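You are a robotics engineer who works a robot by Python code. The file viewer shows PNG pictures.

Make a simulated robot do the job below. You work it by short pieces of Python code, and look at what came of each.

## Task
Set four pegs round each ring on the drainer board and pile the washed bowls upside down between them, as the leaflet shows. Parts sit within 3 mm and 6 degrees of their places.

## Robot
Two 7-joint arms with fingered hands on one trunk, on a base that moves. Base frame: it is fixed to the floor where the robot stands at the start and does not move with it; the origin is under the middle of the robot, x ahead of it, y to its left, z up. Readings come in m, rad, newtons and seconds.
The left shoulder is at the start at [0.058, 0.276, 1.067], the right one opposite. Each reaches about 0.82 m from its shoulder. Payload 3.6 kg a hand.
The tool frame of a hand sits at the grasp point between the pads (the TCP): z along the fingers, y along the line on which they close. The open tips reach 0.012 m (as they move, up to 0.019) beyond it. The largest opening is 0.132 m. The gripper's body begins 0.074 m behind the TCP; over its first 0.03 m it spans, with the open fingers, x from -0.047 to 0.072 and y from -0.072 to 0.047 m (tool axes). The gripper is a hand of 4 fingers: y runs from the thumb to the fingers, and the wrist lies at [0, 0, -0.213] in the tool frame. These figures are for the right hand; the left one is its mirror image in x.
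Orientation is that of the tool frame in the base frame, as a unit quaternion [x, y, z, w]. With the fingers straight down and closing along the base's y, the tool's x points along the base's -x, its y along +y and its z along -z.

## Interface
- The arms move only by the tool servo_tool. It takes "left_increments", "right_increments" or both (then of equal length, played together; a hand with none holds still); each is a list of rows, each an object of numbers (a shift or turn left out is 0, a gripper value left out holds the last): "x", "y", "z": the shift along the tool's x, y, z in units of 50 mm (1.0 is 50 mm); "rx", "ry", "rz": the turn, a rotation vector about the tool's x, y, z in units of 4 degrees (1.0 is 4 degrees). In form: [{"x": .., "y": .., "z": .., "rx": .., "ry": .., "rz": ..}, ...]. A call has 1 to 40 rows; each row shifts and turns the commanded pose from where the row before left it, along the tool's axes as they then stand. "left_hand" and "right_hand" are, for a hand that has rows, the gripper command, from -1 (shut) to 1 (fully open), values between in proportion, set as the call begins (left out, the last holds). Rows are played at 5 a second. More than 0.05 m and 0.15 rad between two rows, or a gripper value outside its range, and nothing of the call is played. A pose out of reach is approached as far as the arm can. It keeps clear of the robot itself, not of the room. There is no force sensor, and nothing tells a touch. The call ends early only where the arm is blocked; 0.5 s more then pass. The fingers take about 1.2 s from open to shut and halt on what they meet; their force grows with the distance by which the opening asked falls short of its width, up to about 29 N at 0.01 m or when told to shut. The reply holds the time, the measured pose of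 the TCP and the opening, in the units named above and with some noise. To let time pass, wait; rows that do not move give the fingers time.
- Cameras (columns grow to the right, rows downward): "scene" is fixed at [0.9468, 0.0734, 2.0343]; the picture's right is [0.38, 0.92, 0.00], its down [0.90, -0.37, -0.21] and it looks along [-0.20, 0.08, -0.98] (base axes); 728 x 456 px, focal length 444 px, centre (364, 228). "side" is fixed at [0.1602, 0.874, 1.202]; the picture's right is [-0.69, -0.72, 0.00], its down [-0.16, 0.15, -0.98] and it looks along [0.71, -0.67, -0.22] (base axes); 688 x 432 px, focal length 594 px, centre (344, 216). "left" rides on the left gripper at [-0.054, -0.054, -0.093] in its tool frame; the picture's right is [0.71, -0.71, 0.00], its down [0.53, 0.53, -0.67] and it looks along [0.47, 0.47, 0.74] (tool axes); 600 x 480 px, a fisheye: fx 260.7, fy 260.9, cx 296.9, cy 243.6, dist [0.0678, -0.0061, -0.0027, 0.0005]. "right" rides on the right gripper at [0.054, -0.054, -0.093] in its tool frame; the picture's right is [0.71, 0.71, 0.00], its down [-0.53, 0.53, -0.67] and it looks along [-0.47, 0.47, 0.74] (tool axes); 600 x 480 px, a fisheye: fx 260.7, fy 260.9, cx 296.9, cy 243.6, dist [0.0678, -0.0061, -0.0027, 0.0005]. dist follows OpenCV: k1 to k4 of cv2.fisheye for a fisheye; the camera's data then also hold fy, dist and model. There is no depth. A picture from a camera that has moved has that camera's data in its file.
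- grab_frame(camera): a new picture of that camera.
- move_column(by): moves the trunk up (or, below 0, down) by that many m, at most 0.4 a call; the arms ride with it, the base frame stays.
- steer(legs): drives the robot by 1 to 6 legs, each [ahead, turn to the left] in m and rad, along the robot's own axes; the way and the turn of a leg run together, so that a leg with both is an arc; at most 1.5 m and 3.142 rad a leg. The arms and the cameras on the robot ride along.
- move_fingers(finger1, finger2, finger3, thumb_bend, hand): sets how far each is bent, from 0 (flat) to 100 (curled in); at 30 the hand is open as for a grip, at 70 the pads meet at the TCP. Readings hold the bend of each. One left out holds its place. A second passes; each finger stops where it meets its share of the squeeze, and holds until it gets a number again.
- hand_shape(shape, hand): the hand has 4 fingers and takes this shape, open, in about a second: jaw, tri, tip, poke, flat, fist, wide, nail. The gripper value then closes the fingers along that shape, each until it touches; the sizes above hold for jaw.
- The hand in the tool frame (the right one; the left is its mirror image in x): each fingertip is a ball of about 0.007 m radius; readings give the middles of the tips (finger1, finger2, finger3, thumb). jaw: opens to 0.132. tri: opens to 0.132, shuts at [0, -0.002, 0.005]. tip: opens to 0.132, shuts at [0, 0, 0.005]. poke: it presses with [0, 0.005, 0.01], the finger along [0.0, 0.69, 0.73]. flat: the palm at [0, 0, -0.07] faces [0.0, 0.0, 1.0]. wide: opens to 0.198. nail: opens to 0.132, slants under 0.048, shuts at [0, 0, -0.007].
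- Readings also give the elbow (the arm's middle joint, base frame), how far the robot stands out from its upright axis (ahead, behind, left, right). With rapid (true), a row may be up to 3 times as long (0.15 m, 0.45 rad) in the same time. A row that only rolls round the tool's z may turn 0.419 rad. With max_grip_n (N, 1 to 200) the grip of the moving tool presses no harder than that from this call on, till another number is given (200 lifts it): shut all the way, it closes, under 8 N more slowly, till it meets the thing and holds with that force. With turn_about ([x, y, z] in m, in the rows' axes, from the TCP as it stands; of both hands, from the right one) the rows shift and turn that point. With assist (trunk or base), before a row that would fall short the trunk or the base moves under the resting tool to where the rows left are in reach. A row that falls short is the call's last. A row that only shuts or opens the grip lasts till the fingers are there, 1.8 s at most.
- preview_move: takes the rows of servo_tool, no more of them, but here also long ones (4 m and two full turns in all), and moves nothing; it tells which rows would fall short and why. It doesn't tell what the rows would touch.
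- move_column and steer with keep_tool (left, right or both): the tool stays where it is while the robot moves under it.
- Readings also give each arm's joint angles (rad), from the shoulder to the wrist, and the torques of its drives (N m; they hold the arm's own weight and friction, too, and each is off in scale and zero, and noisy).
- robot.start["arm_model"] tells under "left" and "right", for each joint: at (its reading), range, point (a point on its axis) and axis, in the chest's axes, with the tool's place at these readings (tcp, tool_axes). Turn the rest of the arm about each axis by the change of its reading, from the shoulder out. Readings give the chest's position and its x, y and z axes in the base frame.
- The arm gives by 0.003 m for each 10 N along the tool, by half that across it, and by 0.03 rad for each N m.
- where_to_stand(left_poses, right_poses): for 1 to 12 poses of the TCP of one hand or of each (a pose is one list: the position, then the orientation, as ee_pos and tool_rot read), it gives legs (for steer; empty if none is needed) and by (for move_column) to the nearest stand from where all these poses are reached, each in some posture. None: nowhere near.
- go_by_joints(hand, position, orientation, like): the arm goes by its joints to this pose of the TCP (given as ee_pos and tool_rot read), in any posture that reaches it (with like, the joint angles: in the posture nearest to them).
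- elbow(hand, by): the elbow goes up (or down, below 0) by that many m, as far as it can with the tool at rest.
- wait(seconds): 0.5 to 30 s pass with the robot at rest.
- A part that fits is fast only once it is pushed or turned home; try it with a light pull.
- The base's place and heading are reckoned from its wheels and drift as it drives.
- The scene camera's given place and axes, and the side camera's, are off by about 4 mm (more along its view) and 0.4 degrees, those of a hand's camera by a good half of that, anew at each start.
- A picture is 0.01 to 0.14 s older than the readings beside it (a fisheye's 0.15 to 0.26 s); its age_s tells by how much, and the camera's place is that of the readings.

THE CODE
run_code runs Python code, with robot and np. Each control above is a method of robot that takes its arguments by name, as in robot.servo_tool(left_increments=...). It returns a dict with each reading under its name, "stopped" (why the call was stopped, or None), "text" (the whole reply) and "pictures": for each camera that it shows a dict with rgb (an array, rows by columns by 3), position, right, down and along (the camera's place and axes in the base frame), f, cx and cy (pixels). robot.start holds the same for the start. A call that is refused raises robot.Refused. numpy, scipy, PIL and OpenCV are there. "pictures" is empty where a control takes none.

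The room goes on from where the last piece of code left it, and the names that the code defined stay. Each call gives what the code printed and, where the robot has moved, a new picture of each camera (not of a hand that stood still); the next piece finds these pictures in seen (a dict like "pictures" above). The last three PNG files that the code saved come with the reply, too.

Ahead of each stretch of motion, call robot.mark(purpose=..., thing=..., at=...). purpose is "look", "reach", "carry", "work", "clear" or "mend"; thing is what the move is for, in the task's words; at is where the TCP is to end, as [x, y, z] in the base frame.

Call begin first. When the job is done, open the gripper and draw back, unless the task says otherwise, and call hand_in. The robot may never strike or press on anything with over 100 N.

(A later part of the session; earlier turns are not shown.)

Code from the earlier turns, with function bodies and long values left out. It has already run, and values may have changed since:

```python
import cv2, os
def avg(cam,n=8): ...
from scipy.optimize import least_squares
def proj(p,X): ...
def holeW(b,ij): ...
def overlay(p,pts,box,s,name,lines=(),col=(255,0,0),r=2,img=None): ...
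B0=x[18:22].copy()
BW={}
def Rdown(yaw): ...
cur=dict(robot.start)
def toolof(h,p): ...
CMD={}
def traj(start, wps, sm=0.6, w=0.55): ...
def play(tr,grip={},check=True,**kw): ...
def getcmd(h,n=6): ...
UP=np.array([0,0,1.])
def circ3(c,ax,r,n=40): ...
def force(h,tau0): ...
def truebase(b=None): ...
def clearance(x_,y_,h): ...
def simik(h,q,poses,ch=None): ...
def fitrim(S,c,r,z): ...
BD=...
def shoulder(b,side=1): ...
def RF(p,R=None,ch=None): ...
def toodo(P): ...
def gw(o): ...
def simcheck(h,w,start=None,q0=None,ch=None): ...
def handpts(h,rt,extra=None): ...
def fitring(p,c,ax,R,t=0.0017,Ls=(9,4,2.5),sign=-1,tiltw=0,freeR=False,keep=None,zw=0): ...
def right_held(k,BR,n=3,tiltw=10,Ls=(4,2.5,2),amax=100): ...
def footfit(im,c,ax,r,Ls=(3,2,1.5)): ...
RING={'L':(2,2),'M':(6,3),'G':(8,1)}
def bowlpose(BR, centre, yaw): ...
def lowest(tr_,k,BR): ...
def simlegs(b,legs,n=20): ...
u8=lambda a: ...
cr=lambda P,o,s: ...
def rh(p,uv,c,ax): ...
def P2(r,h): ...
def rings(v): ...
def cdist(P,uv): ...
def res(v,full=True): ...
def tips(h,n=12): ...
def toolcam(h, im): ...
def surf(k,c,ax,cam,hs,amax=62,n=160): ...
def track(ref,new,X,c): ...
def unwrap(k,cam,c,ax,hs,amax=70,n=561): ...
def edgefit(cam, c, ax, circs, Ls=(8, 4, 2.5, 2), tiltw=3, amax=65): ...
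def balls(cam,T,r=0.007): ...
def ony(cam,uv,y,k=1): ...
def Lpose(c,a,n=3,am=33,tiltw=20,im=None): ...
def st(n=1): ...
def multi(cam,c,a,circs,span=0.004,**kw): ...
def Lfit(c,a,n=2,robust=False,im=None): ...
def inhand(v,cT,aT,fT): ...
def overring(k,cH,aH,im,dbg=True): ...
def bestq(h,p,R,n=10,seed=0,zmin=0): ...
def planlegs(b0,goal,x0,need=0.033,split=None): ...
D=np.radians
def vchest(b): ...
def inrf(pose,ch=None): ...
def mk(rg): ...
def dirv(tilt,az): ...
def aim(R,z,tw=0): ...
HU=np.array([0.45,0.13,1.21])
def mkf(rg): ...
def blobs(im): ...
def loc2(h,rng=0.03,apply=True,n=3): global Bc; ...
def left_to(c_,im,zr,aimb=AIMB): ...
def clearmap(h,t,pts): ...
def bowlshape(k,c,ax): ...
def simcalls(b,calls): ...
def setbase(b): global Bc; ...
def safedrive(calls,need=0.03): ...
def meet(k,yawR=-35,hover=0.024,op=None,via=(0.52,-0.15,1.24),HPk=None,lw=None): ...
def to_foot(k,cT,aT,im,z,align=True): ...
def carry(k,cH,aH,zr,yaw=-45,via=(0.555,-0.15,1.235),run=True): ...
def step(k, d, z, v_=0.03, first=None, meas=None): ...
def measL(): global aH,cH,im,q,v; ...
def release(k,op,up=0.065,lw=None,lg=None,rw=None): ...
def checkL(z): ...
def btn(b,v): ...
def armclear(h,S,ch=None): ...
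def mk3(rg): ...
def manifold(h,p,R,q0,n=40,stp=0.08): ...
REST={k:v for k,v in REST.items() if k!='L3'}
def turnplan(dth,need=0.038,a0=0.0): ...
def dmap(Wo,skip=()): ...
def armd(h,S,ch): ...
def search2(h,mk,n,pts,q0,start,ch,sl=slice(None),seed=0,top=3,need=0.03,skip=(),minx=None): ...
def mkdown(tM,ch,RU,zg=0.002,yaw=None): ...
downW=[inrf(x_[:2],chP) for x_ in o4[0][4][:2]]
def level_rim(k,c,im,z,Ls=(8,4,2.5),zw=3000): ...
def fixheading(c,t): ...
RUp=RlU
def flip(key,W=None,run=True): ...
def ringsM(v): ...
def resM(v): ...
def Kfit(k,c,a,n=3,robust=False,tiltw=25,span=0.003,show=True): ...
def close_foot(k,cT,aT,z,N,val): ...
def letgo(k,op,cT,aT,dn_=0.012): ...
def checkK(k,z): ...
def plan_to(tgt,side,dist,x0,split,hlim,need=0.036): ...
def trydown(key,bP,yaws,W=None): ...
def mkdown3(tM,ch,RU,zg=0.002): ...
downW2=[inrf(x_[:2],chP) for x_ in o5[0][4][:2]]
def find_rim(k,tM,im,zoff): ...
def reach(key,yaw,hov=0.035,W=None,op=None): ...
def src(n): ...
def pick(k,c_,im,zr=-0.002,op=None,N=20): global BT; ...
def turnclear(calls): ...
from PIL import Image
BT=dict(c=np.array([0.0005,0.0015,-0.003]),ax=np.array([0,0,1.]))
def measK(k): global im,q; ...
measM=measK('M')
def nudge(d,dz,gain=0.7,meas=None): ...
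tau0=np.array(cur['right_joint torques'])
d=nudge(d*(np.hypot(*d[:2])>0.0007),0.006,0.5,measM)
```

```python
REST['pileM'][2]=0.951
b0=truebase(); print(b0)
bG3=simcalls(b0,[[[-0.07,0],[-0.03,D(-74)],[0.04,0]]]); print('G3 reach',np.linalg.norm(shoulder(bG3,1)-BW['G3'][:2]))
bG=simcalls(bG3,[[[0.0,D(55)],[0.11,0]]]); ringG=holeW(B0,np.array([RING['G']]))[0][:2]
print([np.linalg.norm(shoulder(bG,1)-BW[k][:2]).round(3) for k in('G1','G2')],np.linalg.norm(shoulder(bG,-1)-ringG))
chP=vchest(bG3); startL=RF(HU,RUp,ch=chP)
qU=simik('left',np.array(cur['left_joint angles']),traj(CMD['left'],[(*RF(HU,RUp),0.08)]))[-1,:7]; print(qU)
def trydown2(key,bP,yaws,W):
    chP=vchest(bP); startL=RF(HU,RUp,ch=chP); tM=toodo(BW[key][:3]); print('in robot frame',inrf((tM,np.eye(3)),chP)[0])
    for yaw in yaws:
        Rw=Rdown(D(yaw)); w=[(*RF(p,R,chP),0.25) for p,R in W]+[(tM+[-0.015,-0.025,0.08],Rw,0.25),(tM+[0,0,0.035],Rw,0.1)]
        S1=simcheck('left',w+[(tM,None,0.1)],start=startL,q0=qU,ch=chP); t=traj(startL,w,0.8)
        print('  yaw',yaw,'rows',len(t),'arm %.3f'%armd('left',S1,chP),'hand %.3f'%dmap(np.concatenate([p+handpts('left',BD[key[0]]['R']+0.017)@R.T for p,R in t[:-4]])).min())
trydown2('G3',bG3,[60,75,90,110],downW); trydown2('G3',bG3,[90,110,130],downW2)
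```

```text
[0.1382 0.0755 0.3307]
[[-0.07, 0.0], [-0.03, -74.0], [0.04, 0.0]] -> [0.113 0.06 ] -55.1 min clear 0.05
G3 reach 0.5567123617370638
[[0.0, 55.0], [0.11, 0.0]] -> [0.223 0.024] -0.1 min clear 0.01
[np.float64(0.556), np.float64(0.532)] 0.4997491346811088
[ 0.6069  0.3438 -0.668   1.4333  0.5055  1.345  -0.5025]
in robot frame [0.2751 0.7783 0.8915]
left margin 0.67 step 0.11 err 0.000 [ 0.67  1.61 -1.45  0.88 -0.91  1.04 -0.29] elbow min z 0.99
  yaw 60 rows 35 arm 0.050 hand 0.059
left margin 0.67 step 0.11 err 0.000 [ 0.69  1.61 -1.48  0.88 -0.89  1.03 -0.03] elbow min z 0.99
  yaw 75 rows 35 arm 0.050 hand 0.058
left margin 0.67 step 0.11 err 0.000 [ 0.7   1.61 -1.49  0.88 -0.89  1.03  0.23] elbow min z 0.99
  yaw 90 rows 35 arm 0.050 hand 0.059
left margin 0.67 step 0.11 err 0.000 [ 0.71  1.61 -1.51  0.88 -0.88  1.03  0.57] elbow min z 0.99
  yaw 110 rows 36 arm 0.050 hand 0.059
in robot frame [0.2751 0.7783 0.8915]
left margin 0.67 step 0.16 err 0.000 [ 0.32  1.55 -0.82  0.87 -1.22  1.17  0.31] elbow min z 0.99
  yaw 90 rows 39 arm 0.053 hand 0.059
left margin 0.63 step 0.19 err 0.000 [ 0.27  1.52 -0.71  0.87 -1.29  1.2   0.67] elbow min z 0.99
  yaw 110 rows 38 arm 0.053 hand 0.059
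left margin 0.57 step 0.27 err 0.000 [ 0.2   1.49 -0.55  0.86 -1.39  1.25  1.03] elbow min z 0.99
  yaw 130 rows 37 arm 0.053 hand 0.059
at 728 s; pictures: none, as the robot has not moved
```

```python
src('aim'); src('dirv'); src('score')
bS=np.array([0.186,-0.01,D(-3)]); print(clearance(*bS),[np.linalg.norm(shoulder(bS,1)-BW[k][:2]).round(3) for k in('G1','G2')],np.linalg.norm(shoulder(bS,-1)-ringG))
chS=vchest(bS); startS=RF(HU,RUp,ch=chS)
def mkd4(tM,ch):
    def mk(rg):
        az=rg.uniform(-110,60)
        R3=aim(RUp,dirv(rg.uniform(115,150),az+rg.uniform(-25,10)),rg.uniform(-15,15)); p3=np.array([rg.uniform(0.42,0.58),rg.uniform(0.1,0.35),rg.uniform(1.17,1.27)])
        p2=np.array([rg.uniform(0.48,0.68),rg.uniform(0.15,0.45),rg.uniform(1.04,1.18)]); R2=aim(R3,dirv(rg.uniform(45,95),az+rg.uniform(-10,40)),rg.uniform(-20,20))
        Rw=RF([0,0,0],aim(R2,dirv(0,0),rg.uniform(-30,30)),ch)[1]
        return [(*RF(p3,R3,ch),0.25),(*RF(p2,R2,ch),0.25),(tM+[-0.015,0.0,0.08],Rw,0.25),(tM+[0,0,0.035],Rw,0.1),(tM+[0,0,0.002],Rw,0.1)]
    return mk
import time; t0=time.time()
ptsG=np.r_[handpts('left',0.05),bowlshape('G',np.array([0,0,-0.003]),np.array([0,0,1.]))]
oG1=search2('left',mkd4(toodo(BW['G1'][:3]),chS),250,ptsG,qU,startS,chS,sl=slice(0,-7),skip=('G1','G3'),need=0.03,top=5); print(len(oG1),time.time()-t0)
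```

```text
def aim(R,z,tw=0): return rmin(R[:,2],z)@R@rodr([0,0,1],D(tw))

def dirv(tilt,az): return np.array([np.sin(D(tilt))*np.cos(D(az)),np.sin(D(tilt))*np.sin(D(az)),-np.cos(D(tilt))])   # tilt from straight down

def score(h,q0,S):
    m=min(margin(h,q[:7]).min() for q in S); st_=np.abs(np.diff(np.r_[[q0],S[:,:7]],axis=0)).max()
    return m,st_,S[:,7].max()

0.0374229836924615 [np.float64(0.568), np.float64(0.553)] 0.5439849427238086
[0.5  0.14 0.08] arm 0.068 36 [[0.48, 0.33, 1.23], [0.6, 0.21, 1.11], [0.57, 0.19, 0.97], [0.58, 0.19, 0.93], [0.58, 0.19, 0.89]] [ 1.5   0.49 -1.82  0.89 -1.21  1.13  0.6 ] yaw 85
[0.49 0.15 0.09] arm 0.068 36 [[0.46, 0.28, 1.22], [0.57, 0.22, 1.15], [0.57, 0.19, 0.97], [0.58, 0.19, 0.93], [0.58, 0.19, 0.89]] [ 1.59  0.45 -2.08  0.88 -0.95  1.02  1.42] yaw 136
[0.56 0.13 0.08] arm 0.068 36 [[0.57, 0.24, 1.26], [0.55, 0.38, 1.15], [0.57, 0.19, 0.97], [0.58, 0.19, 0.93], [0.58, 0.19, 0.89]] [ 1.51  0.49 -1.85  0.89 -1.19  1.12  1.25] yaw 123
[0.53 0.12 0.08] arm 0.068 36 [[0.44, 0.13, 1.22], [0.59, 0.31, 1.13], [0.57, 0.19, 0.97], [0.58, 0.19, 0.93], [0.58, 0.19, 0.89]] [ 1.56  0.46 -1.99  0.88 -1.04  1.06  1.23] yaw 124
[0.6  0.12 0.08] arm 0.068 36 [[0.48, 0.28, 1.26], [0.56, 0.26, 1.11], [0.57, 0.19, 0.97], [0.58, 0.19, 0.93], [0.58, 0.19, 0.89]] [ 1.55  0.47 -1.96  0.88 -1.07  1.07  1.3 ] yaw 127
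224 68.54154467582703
at 728 s; pictures: none, as the robot has not moved
```

```python
pR=RF([0.54,-0.36,1.07])[0]
w=[(CMD['right'][0]+[0,0,0.055],None,0.08),(pR,None,0.15)]; simcheck('right',w)
release('M',0.046,up=0.055,lw=[(*RF(HU,RUp),0.08)],rw=[(pR,None,0.15)])
q=checkK('M',0.0315); im,b=loc2('right',rng=0.02)
```

```text
right margin 0.51 step 0.09 err 0.000 [ 1.53  1.11 -1.45  1.33  1.77 -1.5   0.04] elbow min z 1.23
right tcp [ 0.7563 -0.1087  1.0707] err mm [ 0.7 -4.3  0.7] rot err deg [-0.04 -0.15 -0.25] open 0.0458 t 731.8
placed: rim [-0.5  1.8 32.4] foot [-1.3  2.3 82.9] tilt [-1.   0.6] 117 0.2 holes 13 0.08
right holes 17 0.38 [ 0.6696 -0.018   0.8697  0.0099] was [ 0.6679 -0.0195  0.8674  0.0092] base [0.1368 0.0747 0.3301]
base [0.1368 0.0747] 18.9 clearance 0.048
at 732 s; pictures: scene, right, left, side, r.png
```

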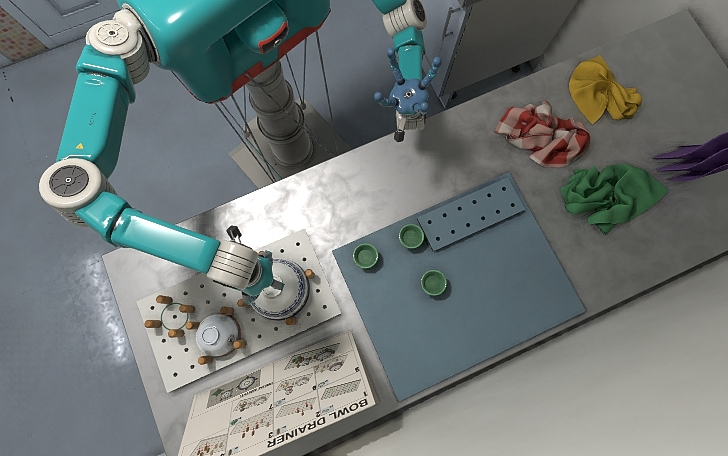

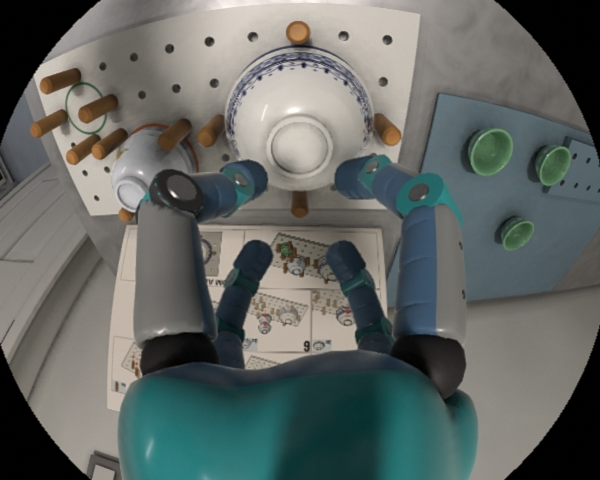

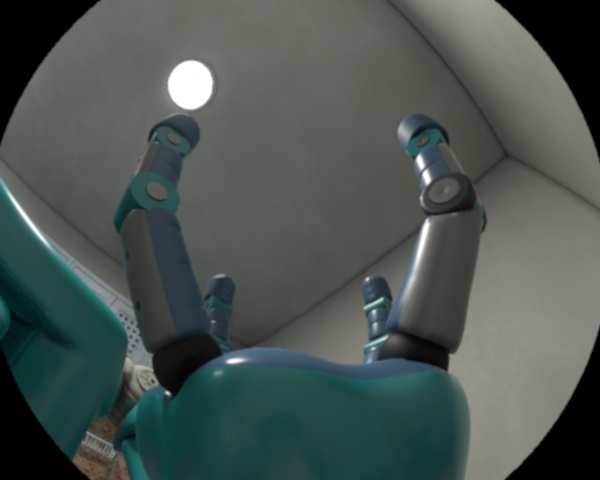

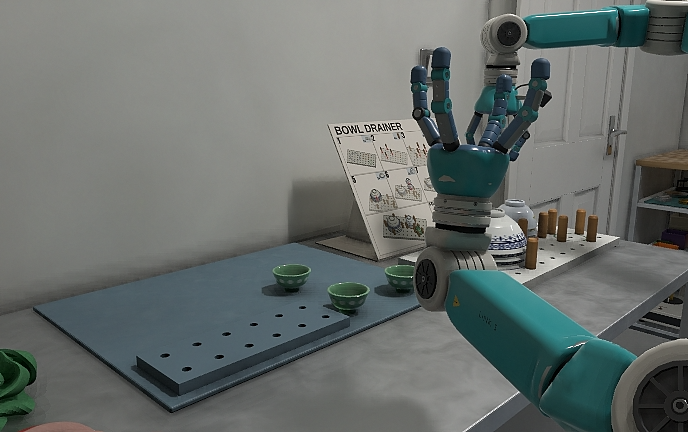

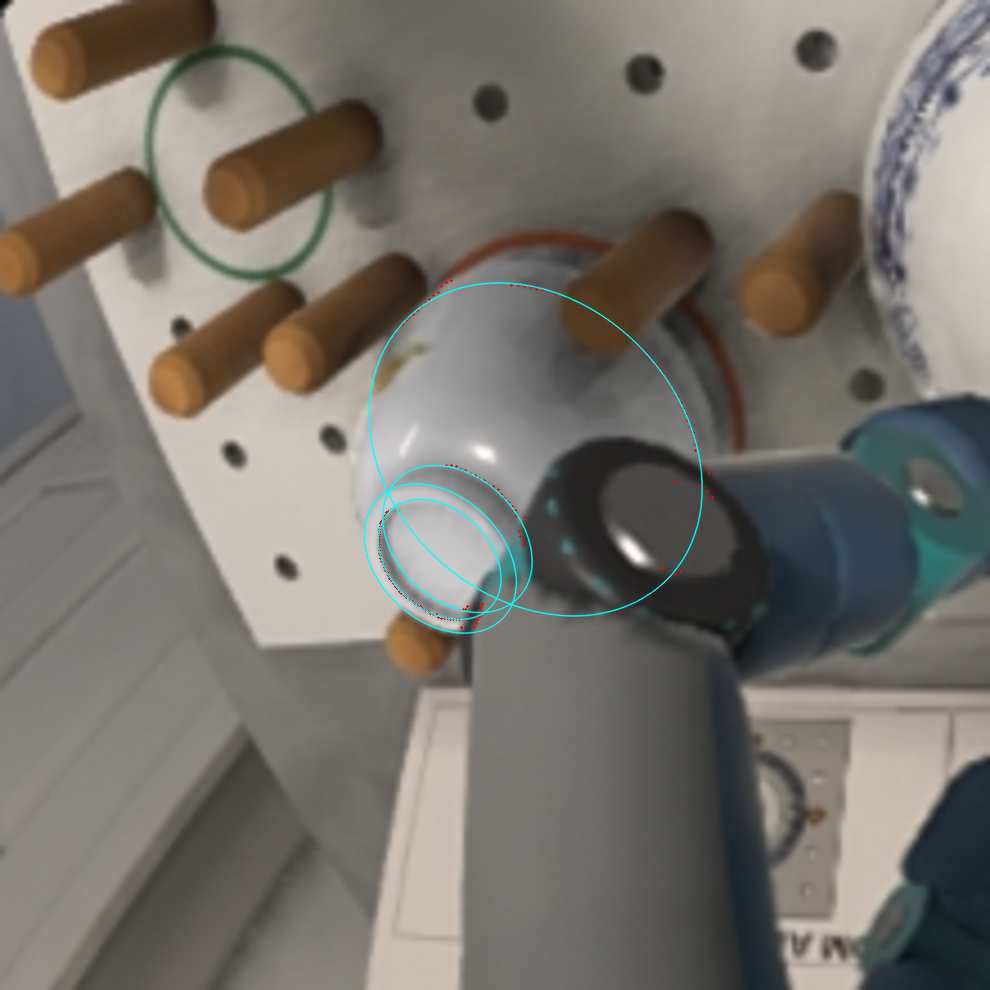

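```python
b0=truebase()
def fpl(v):
    L=v.reshape(-1,2); b1,m1=simlegs(b0,L[:3],n=10); b2,m2=simlegs(b1,L[3:],n=10)
    return np.r_[max(0,np.linalg.norm(shoulder(b1,1)-BW['G3'][:2])-0.558)*30,max(0,0.046-m1)*60,(b1[2]-D(-54))*1,max(0,0.038-m2)*60,(b2-np.array([0.183,-0.015,D(-3)]))*[20,8,3],L[:,0]*0.3,L[:,1]*0.02,L[[2,4],1]*0.2]
s=least_squares(fpl,np.ravel([[-0.09,0],[-0.03,D(-74)],[0.05,0],[0,D(52)],[0.08,0]])); L=s.x.reshape(-1,2)
b1=simcalls(b0,[L[:3].tolist()]); print(np.linalg.norm(shoulder(b1,1)-BW['G3'][:2])); b2=simcalls(b1,[L[3:].tolist()])
turnclear([L[:3].tolist()]); trydown2('G3',b1,[75],downW)
```

```text
[[-0.079, -10.8], [-0.02, -61.8], [0.06, -0.3]] -> [0.119 0.045] -54.0 min clear 0.049
0.5547435232317955
[[0.043, 50.2], [0.03, 0.8]] -> [ 0.183 -0.015] -3.0 min clear 0.038
left arm, right arm, left hand, right hand clear [0.069 0.263 0.138 0.098]
in robot frame [0.2735 0.7769 0.8915]
left margin 0.67 step 0.11 err 0.000 [ 0.68  1.62 -1.48  0.9  -0.9   1.03 -0.04] elbow min z 0.99
  yaw 75 rows 35 arm 0.048 hand 0.058
at 732 s; pictures: none, as the robot has not moved
```

```python
robot.mark(purpose='reach',thing='green bowl',at=[float(x) for x in toodo(BW['G3'][:3])])
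safedrive([L[:3].tolist()]); setbase(truebase()+[0,0,0.016]); print(truebase(),clearance(*truebase()))
for h in('left','right'): CMD[h]=getcmd(h)
trydown('G3',truebase(),[75],W=downW)
```

```text
expected [ 0.1188  0.0446 -0.9425] min clearance 0.049 odometry [ 0.1181  0.0384 -0.9599]
[ 0.1181  0.0384 -0.9439] 0.05007862457677659
in robot frame [0.2678 0.7815 0.8915]
left margin 0.67 step 0.11 err 0.000 [ 0.68  1.62 -1.49  0.89 -0.87  1.02 -0.05] elbow min z 0.99
  yaw 75 rows 35 arm 0.049 hand 0.058
at 737 s; pictures: scene, right, left, side
```

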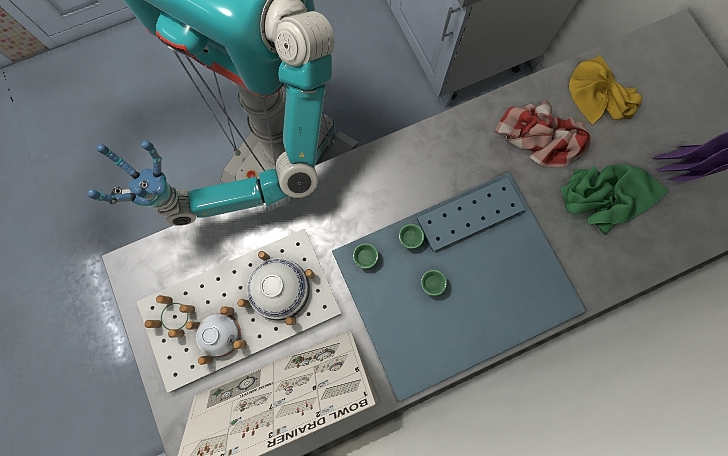

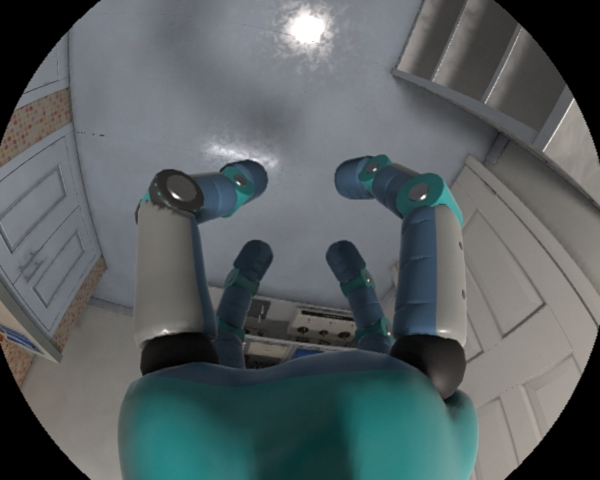

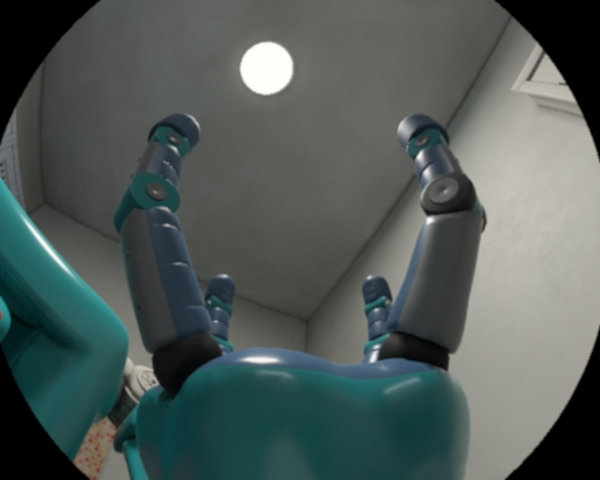

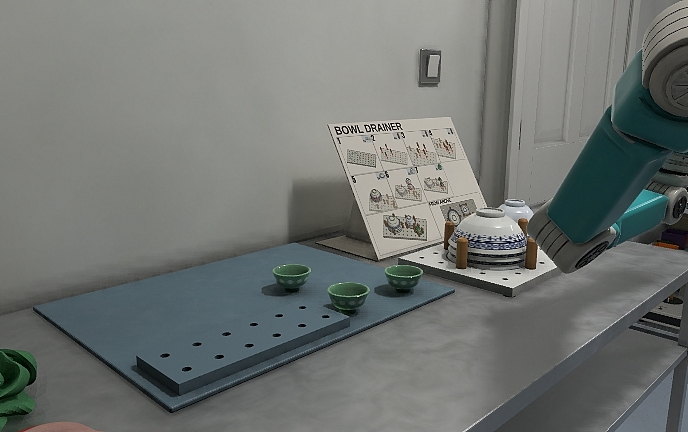

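```python
im,c_,tM=reach('G3',75,W=downW,op=gw(0.086))
s=avg('side',6); Image.fromarray(np.clip(s['rgb'][245:325,260:430],0,255).astype(np.uint8)).resize((1360,640),Image.BICUBIC).save('s.png')
```

```text
left margin 0.67 step 0.11 err 0.000 [ 0.68  1.62 -1.49  0.89 -0.87  1.02 -0.05] elbow min z 0.99
rows 35 arm 0.049 hand 0.058
left tcp [0.9079 0.2516 0.9267] err mm [-3.2  0.8  0.2] rot err deg [ 0.32  0.23 -0.15] open 0.0855 t 744.0
[0.737, 1.702, -1.484, 0.965, -0.918, 1.08, -0.012]
rim [0.9014 0.2506 0.885 ] in tool [ 2.8  5.7 41.7] 120 0.14
map error [-9.7 -0.3 -6.5]
at 744 s; pictures: scene, left, side, r.png, s.png
```

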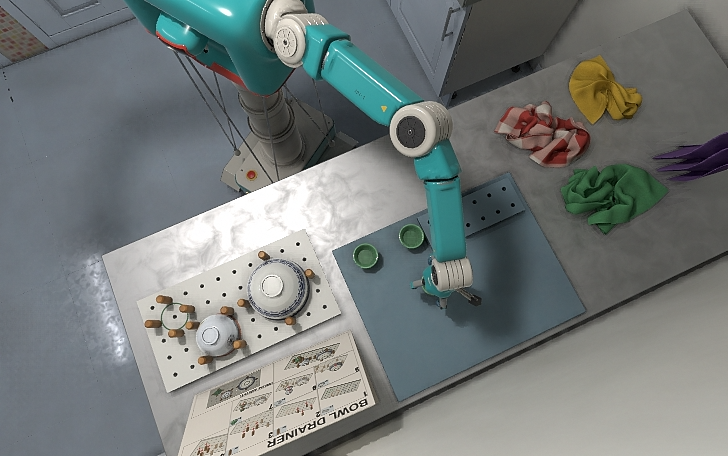

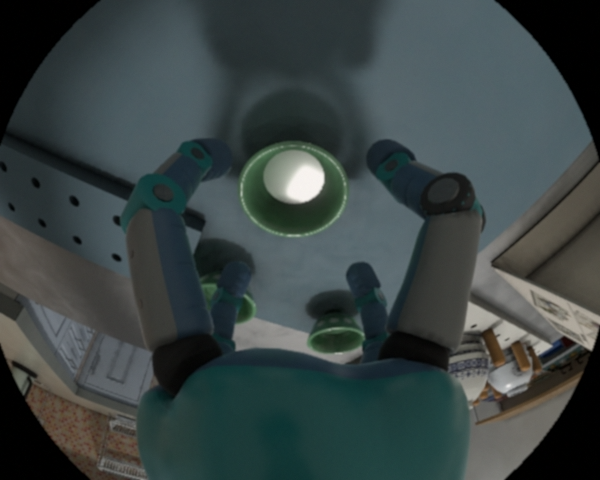

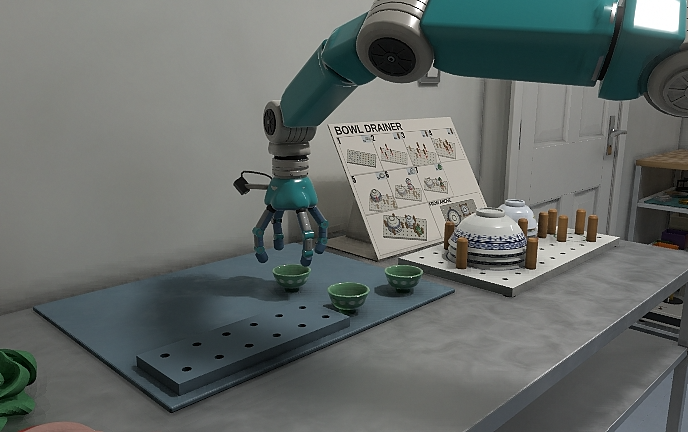

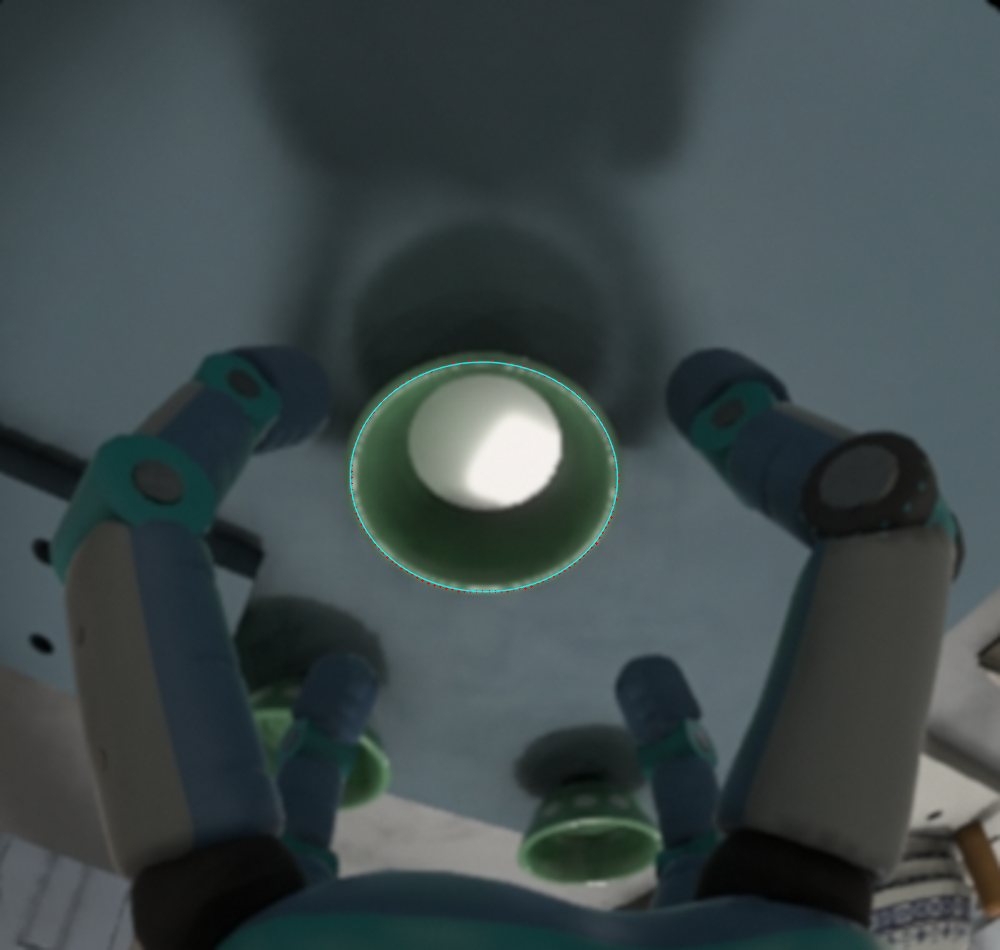

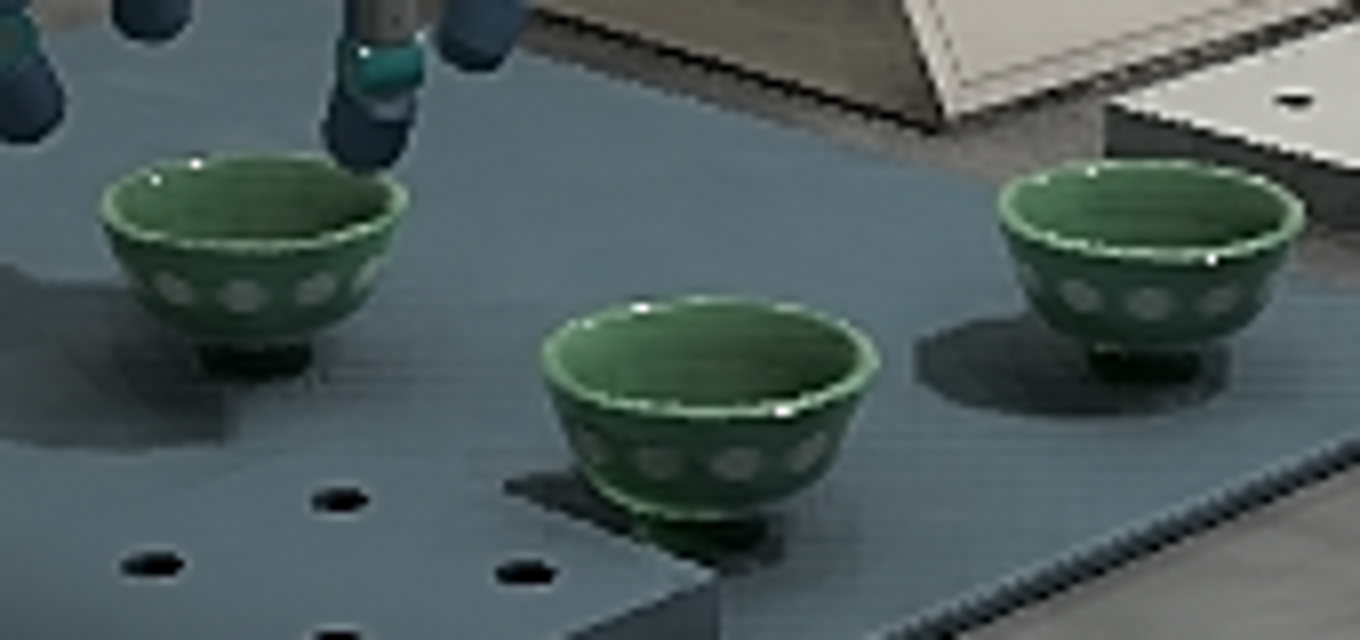

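```python
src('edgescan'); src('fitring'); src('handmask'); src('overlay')
def green(im):
    r=im['rgb'].astype(float); g=np.minimum(r[...,1]-r[...,0],r[...,1]-r[...,2])/(r.mean(2)+25); o=dict(im); o['rgb']=np.repeat(np.clip(60+g*600,0,255)[...,None],3,2)
    for k_ in list(o):
        if k_.startswith('_'): o.pop(k_)
    return o
im=avg('left',6); print(im.keys()); g=green(im)
A=np.concatenate([im['rgb'][125:255,225:365],g['rgb'][125:255,225:365]],1)
Image.fromarray(np.clip(A,0,255).astype(np.uint8)).resize((1400,650),Image.BICUBIC).save('c.png')
```

```text
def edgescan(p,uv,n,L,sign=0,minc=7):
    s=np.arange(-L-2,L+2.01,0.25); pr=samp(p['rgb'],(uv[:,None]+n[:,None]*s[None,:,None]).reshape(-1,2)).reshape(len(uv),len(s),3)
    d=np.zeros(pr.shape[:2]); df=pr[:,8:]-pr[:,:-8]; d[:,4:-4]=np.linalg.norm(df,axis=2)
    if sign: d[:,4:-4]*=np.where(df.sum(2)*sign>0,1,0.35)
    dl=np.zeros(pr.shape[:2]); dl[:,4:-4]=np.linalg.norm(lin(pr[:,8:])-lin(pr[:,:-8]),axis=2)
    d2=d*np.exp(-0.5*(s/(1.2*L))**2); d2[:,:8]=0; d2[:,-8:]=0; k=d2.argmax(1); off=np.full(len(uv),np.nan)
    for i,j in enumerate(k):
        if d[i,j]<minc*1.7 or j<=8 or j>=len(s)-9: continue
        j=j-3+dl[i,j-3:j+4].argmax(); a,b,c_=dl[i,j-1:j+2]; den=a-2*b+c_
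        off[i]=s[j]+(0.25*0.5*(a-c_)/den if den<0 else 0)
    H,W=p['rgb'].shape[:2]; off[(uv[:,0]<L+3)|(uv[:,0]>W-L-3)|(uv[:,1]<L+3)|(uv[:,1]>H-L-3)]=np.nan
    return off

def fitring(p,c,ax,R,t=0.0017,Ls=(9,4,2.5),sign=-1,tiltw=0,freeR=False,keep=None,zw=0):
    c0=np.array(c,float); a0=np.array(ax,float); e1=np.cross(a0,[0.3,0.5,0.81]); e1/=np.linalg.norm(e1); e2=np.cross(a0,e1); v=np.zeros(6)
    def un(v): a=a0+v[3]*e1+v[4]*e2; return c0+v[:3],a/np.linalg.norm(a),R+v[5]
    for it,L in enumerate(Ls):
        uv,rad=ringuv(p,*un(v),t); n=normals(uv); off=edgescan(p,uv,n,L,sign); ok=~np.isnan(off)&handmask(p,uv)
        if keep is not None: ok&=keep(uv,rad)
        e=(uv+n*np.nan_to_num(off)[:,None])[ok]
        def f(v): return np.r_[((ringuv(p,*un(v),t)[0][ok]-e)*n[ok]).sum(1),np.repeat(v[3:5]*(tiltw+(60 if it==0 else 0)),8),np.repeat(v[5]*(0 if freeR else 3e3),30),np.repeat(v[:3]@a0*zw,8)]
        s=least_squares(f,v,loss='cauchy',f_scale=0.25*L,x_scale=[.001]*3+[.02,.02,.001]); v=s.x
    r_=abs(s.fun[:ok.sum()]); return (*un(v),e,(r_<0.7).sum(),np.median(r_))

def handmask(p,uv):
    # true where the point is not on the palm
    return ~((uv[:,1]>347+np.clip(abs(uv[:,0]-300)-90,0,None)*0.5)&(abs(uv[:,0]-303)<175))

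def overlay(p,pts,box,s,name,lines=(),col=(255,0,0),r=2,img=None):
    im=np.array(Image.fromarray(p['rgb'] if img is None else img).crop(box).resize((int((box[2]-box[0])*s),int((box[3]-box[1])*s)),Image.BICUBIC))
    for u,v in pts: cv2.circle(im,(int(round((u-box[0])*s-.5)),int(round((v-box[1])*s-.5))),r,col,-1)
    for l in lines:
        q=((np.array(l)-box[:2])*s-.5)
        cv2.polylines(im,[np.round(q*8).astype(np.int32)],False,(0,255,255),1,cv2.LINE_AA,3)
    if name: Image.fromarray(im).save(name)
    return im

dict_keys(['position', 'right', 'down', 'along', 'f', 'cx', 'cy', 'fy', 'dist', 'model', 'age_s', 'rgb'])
at 744 s; pictures: c.png
```

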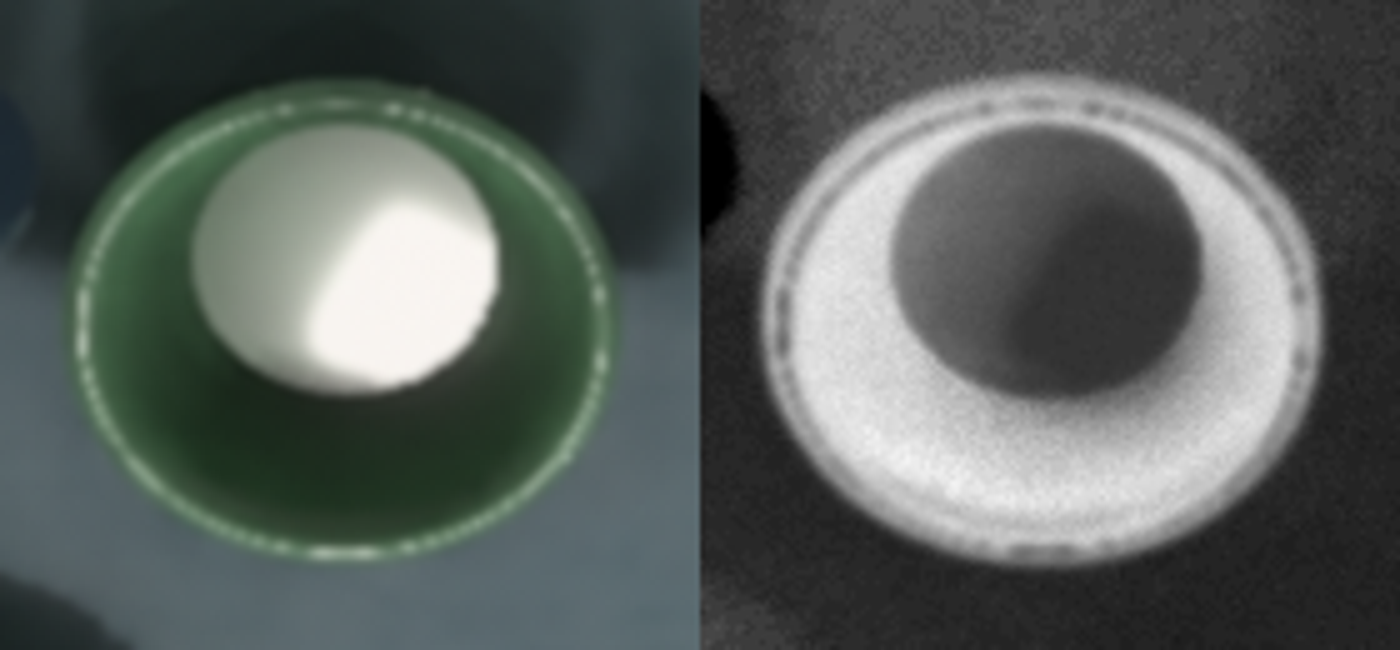

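```python
def green(im):
    r=im['rgb'].astype(float); g=np.minimum(r[...,1]-r[...,0],r[...,1]-r[...,2])/(r.mean(2)+25); o=dict(im)
    v=np.clip(0.25+g*3,0.2,1)**(1/2.2)*255; o['rgb']=np.repeat(v[...,None],3,2).astype(np.uint8); return o
g=green(im); pt,Rt=toolof('left',im)
for z in (0.8905,):
    c0=np.r_[0.9025,0.2525,z]
    for kw in (dict(zw=0),dict(zw=3000,freeR=True)):
        o=fitring(g,c0,UP,BD['G']['R'],Ls=(6,4,2.5),sign=-1,tiltw=500,**kw); print(o[0],round(o[2],4),o[4],round(o[5],2),(Rt.T@(o[0]-pt)*1e3).round(1))
overlay(im,o[3],(200,100,400,280),5,'r.png',r=1,lines=[proj(im,circ3(o[0],UP,o[2],100))]); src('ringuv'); print(tM)
```

```text
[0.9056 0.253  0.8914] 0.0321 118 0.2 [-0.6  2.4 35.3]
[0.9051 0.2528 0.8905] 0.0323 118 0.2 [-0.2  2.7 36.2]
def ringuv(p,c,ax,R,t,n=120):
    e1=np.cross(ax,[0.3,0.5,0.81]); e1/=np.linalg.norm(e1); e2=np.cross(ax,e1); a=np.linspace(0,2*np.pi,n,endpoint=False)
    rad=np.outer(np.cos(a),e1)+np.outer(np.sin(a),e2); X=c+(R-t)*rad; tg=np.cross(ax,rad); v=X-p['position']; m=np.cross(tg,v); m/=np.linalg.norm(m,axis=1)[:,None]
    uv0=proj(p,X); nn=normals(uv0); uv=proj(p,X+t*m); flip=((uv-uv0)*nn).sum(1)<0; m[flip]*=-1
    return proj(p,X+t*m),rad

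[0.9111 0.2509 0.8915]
at 744 s; pictures: r.png
```

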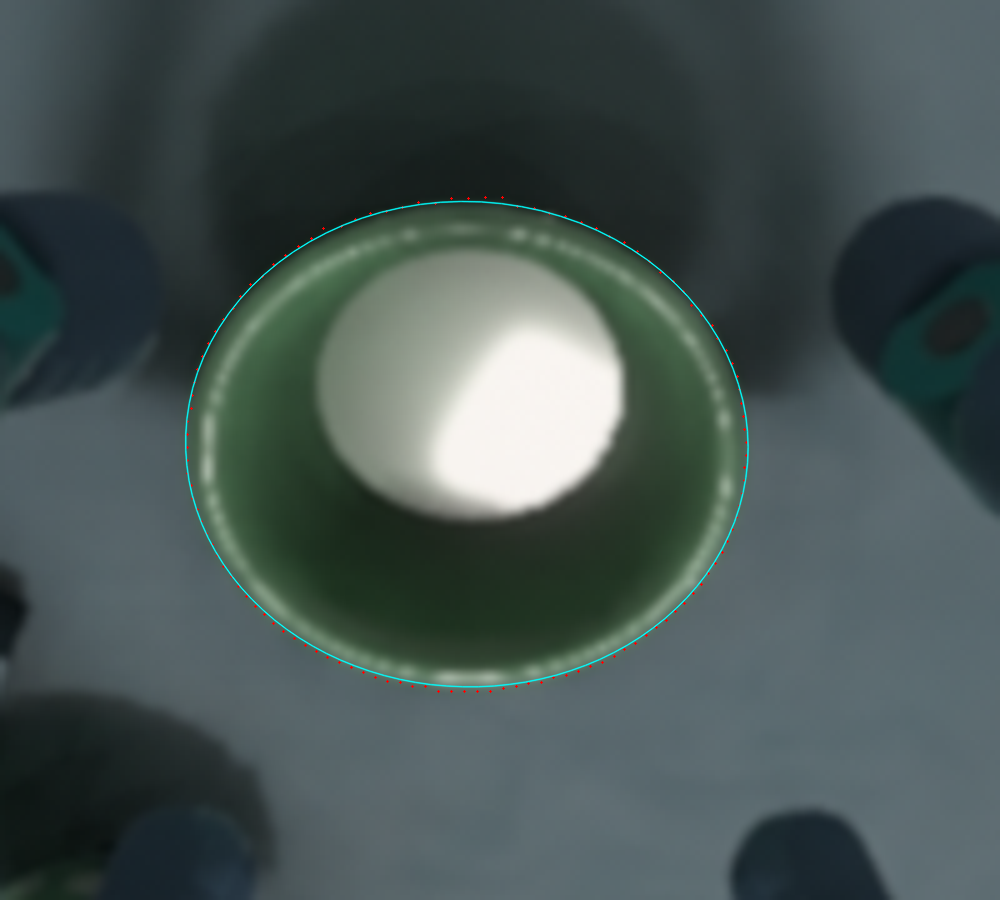

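```python
def level_rim(k,c,im,z,Ls=(8,4,2.5),zw=3000):
    c=np.r_[c[:2],z]; best=None; p=green(im) if k=='G' else im
    for sg in(-1,0):
        o=fitring(p,c,UP,BD[k]['R'],Ls=Ls,sign=sg,tiltw=500,zw=zw)
        if best is None or o[4]>best[4]: best=o
    pt,Rt=toolof('left',im); print('rim',best[0],'in tool',(Rt.T@(best[0]-pt)*1e3).round(1),best[4],round(best[5],2)); return best[0],best[3]
def left_rim(k,c,ax=UP,im=None,**kw):
    im=im or avg('left',3)
    if k=='G': kw['sign']=-1
    c2,a2,R2,e,n,m=fitring(green(im) if k=='G' else im,c,ax,BD[k]['R'],**kw); pt,Rt=toolof('left',im)
    print('rim',c2,'in tool',(Rt.T@(c2-pt)*1e3).round(1),'axis deg',np.degrees(Rt.T@a2)[:2].round(1),'R %.4f'%R2,n,round(m,2)); return im,c2,a2,e
def find_rim(k,tM,im,zoff):
    z=tM[2]+zoff; c=fitrim(im,tM,BD[k]['R'],z); c1,e=level_rim(k,np.r_[c,z],im,z,Ls=(7,4,2.5) if k=='G' else (5,3,2.5),zw=300); return c1,e
c_,e=find_rim('G',tM,im,-0.001)
fixheading(c_,tM)
pick('G',c_,im,N=11)
```

```text
rim [0.9056 0.253  0.8913] in tool [-0.6  2.4 35.4] 118 0.21
base [ 0.1235  0.0417 -0.9489]
left tcp [0.9078 0.254  0.8893] err mm [-3.3  0.6  0.7] rot err deg [ 0.38  0.28 -0.1 ] open 0.0788 t 745.8
rim [0.9058 0.2507 0.8896] in tool [ 3.6  1.1 -0.4] 87 0.37
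left tcp [0.9085 0.2557 0.8889] err mm [-2.7  2.3  0.3] rot err deg [ 0.19  0.3  -0.14] open 0.0542 t 747.8
[[-32.1, 0.3, 5.1], [-0.1, 33.9, 4.9], [34.5, -0.5, 5.2], [0.2, -32.7, 5.2]]
rim [0.9057 0.253  0.891 ] in tool [ 3.3  1.9 -2. ] axis deg [-0.4  0.2] R 0.0321 89 0.26
left tcp [0.9103 0.2533 0.9036] err mm [-0.8 -0.1  1. ] rot err deg [ 0.22  0.27 -0.07] open 0.0542 t 749.7
rim [0.9075 0.2504 0.9054] in tool [ 3.5  2.  -1.9] axis deg [-0.5 -0.1] R 0.0321 89 0.25
[[-32.1, 0.3, 5.1], [-0.1, 33.9, 4.9], [34.5, -0.5, 5.2], [0.2, -32.7, 5.2]]
at 750 s; pictures: scene, left, side, r.png
```

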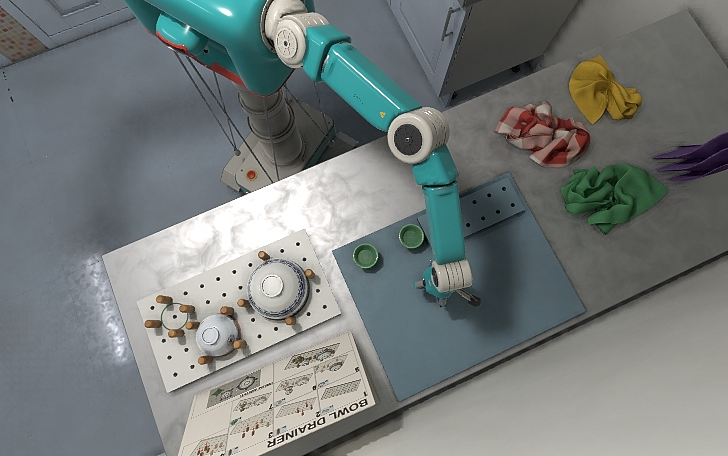

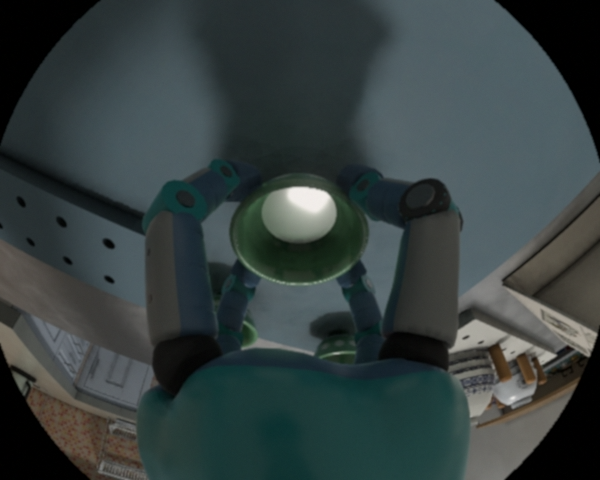

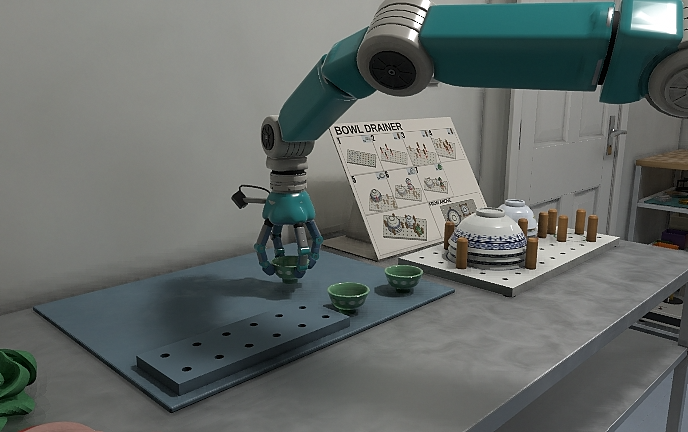

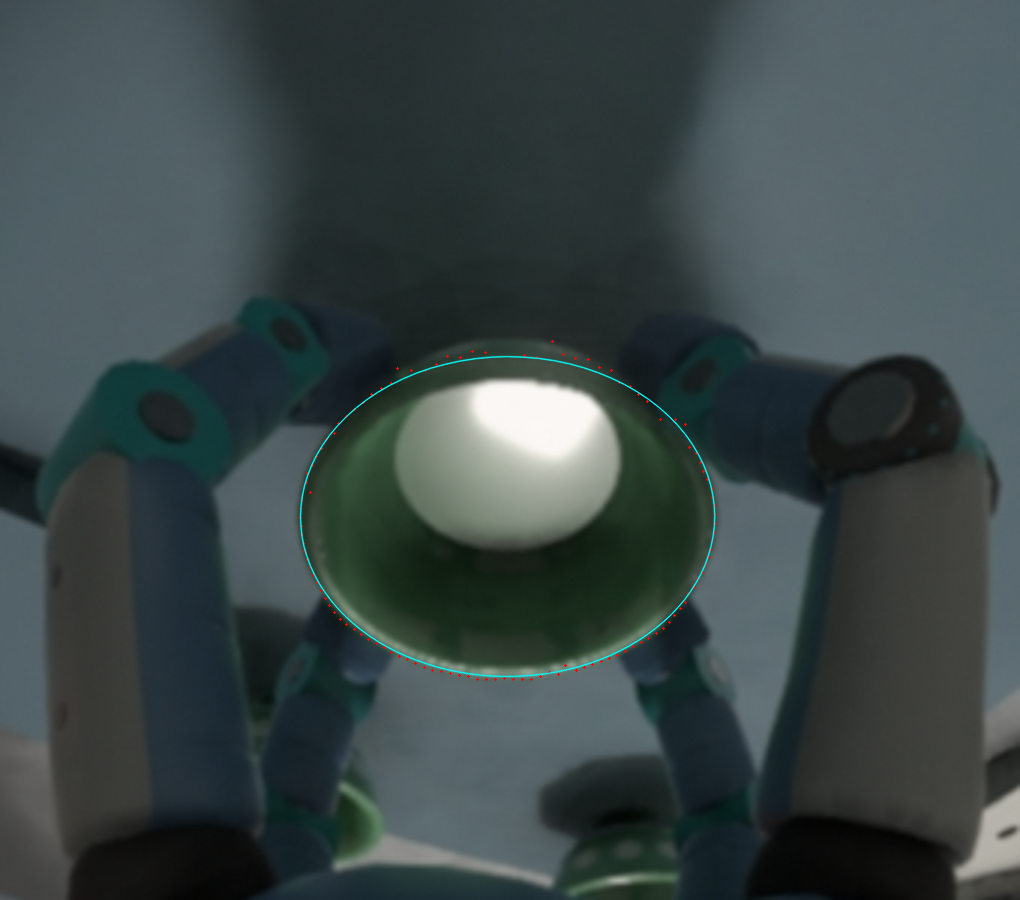

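```python
im=avg('left',4); pt,Rt=toolof('left',im); cw=pt+Rt@BT['c']
m=(im['rgb'][170:260,250:350].mean(2)>110).astype(np.uint8); cs_=max(cv2.findContours(m,cv2.RETR_EXTERNAL,cv2.CHAIN_APPROX_NONE)[0],key=len)[:,0]+[250.5,170.5]; cs_=cs_[cs_[:,1]>196]
s=least_squares(lambda v:cdist(cs_,proj(im,circ3(cw-[0,0,v[0]],UP,v[1],300)[:-1])),[0.025,0.02],x_scale=1e-3,loss='soft_l1'); print('depth under rim, radius',s.x,np.abs(s.fun).mean())
s=avg('scene',6); Image.fromarray(np.clip(s['rgb'][215:280,340:440],0,255).astype(np.uint8)).resize((1200,780),Image.BICUBIC).save('s.png')
flip('G3',W=downW,run=False)
```

```text
depth under rim, radius [0.0249 0.019 ] 1.3470901883603053
left margin 0.65 step 0.11 err 0.000 [ 0.62  0.36 -0.7   1.44  0.54  1.36 -0.53] elbow min z 1.00
rows 35 arm 0.047 hand 0.070 min x before it is past 125 deg 0.64
at 750 s; pictures: s.png
```

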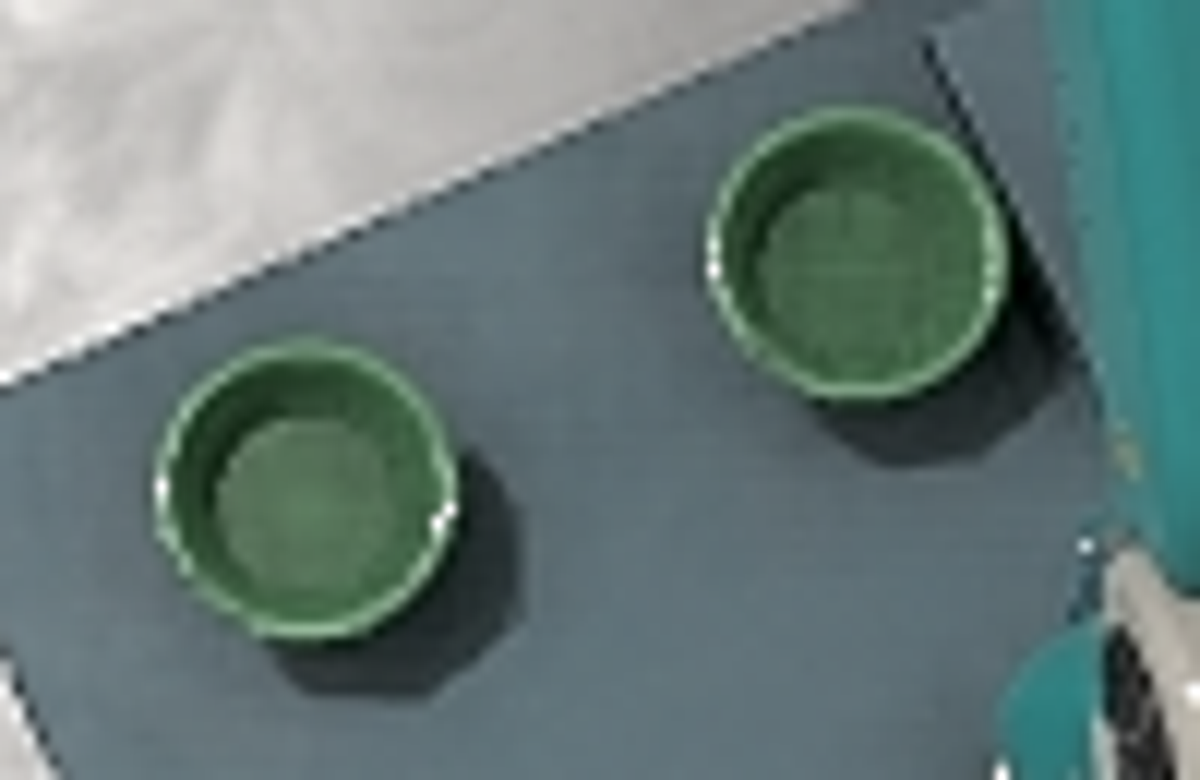

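```python
flip('G3',W=downW)
b0=truebase(); print(b0,clearance(*b0))
def fpl(v):
    L=v.reshape(-1,2); b1,m1=simlegs(b0,L[:1],n=10); b2,m2=simlegs(b1,L[1:],n=10)
    return np.r_[max(0,0.041-m1)*80,max(0,0.039-m2)*80,(b2-np.array([0.183,-0.015,D(-3)]))*[20,6,4],L[:,0]*0.3,L[:,1]*0.02]
s=least_squares(fpl,np.ravel([[0.02,D(45)],[0.04,D(5)]])); L=s.x.reshape(-1,2); calls=[[L[0].tolist()],[L[1].tolist()]]
b2=simcalls(b0,calls); turnclear(calls)
```

```text
left margin 0.65 step 0.11 err 0.000 [ 0.62  0.36 -0.7   1.44  0.54  1.36 -0.53] elbow min z 1.00
rows 35 arm 0.047 hand 0.070 min x before it is past 125 deg 0.64
left tcp [ 0.4712 -0.2599  1.2082] err mm [-0.6  1.  -1.8] rot err deg [ 0.07 -0.1  -0.07] open 0.054 t 757.2
[0.609, 0.363, -0.682, 1.456, 0.524, 1.339, -0.518] [[-32.1, 0.3, 5.1], [-0.4, 33.3, 3.3], [32.8, -0.6, 5.1], [0.3, -31.5, 5.0]]
rim [ 0.4738 -0.2567  1.2067] in tool [ 3.2  1.9 -2.2] axis deg [-0.1  0.5] R 0.0321 85 0.27
[ 0.1236  0.0415 -0.9484] 0.04481315206470199
[[0.001, 30.5]] -> [0.114 0.017] -23.8 min clear 0.041
[[0.072, 20.8]] -> [ 0.183 -0.015] -3.0 min clear 0.041
left arm, right arm, left hand, right hand clear [0.06  0.304 0.095 0.138]
at 757 s; pictures: scene, left, side
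```

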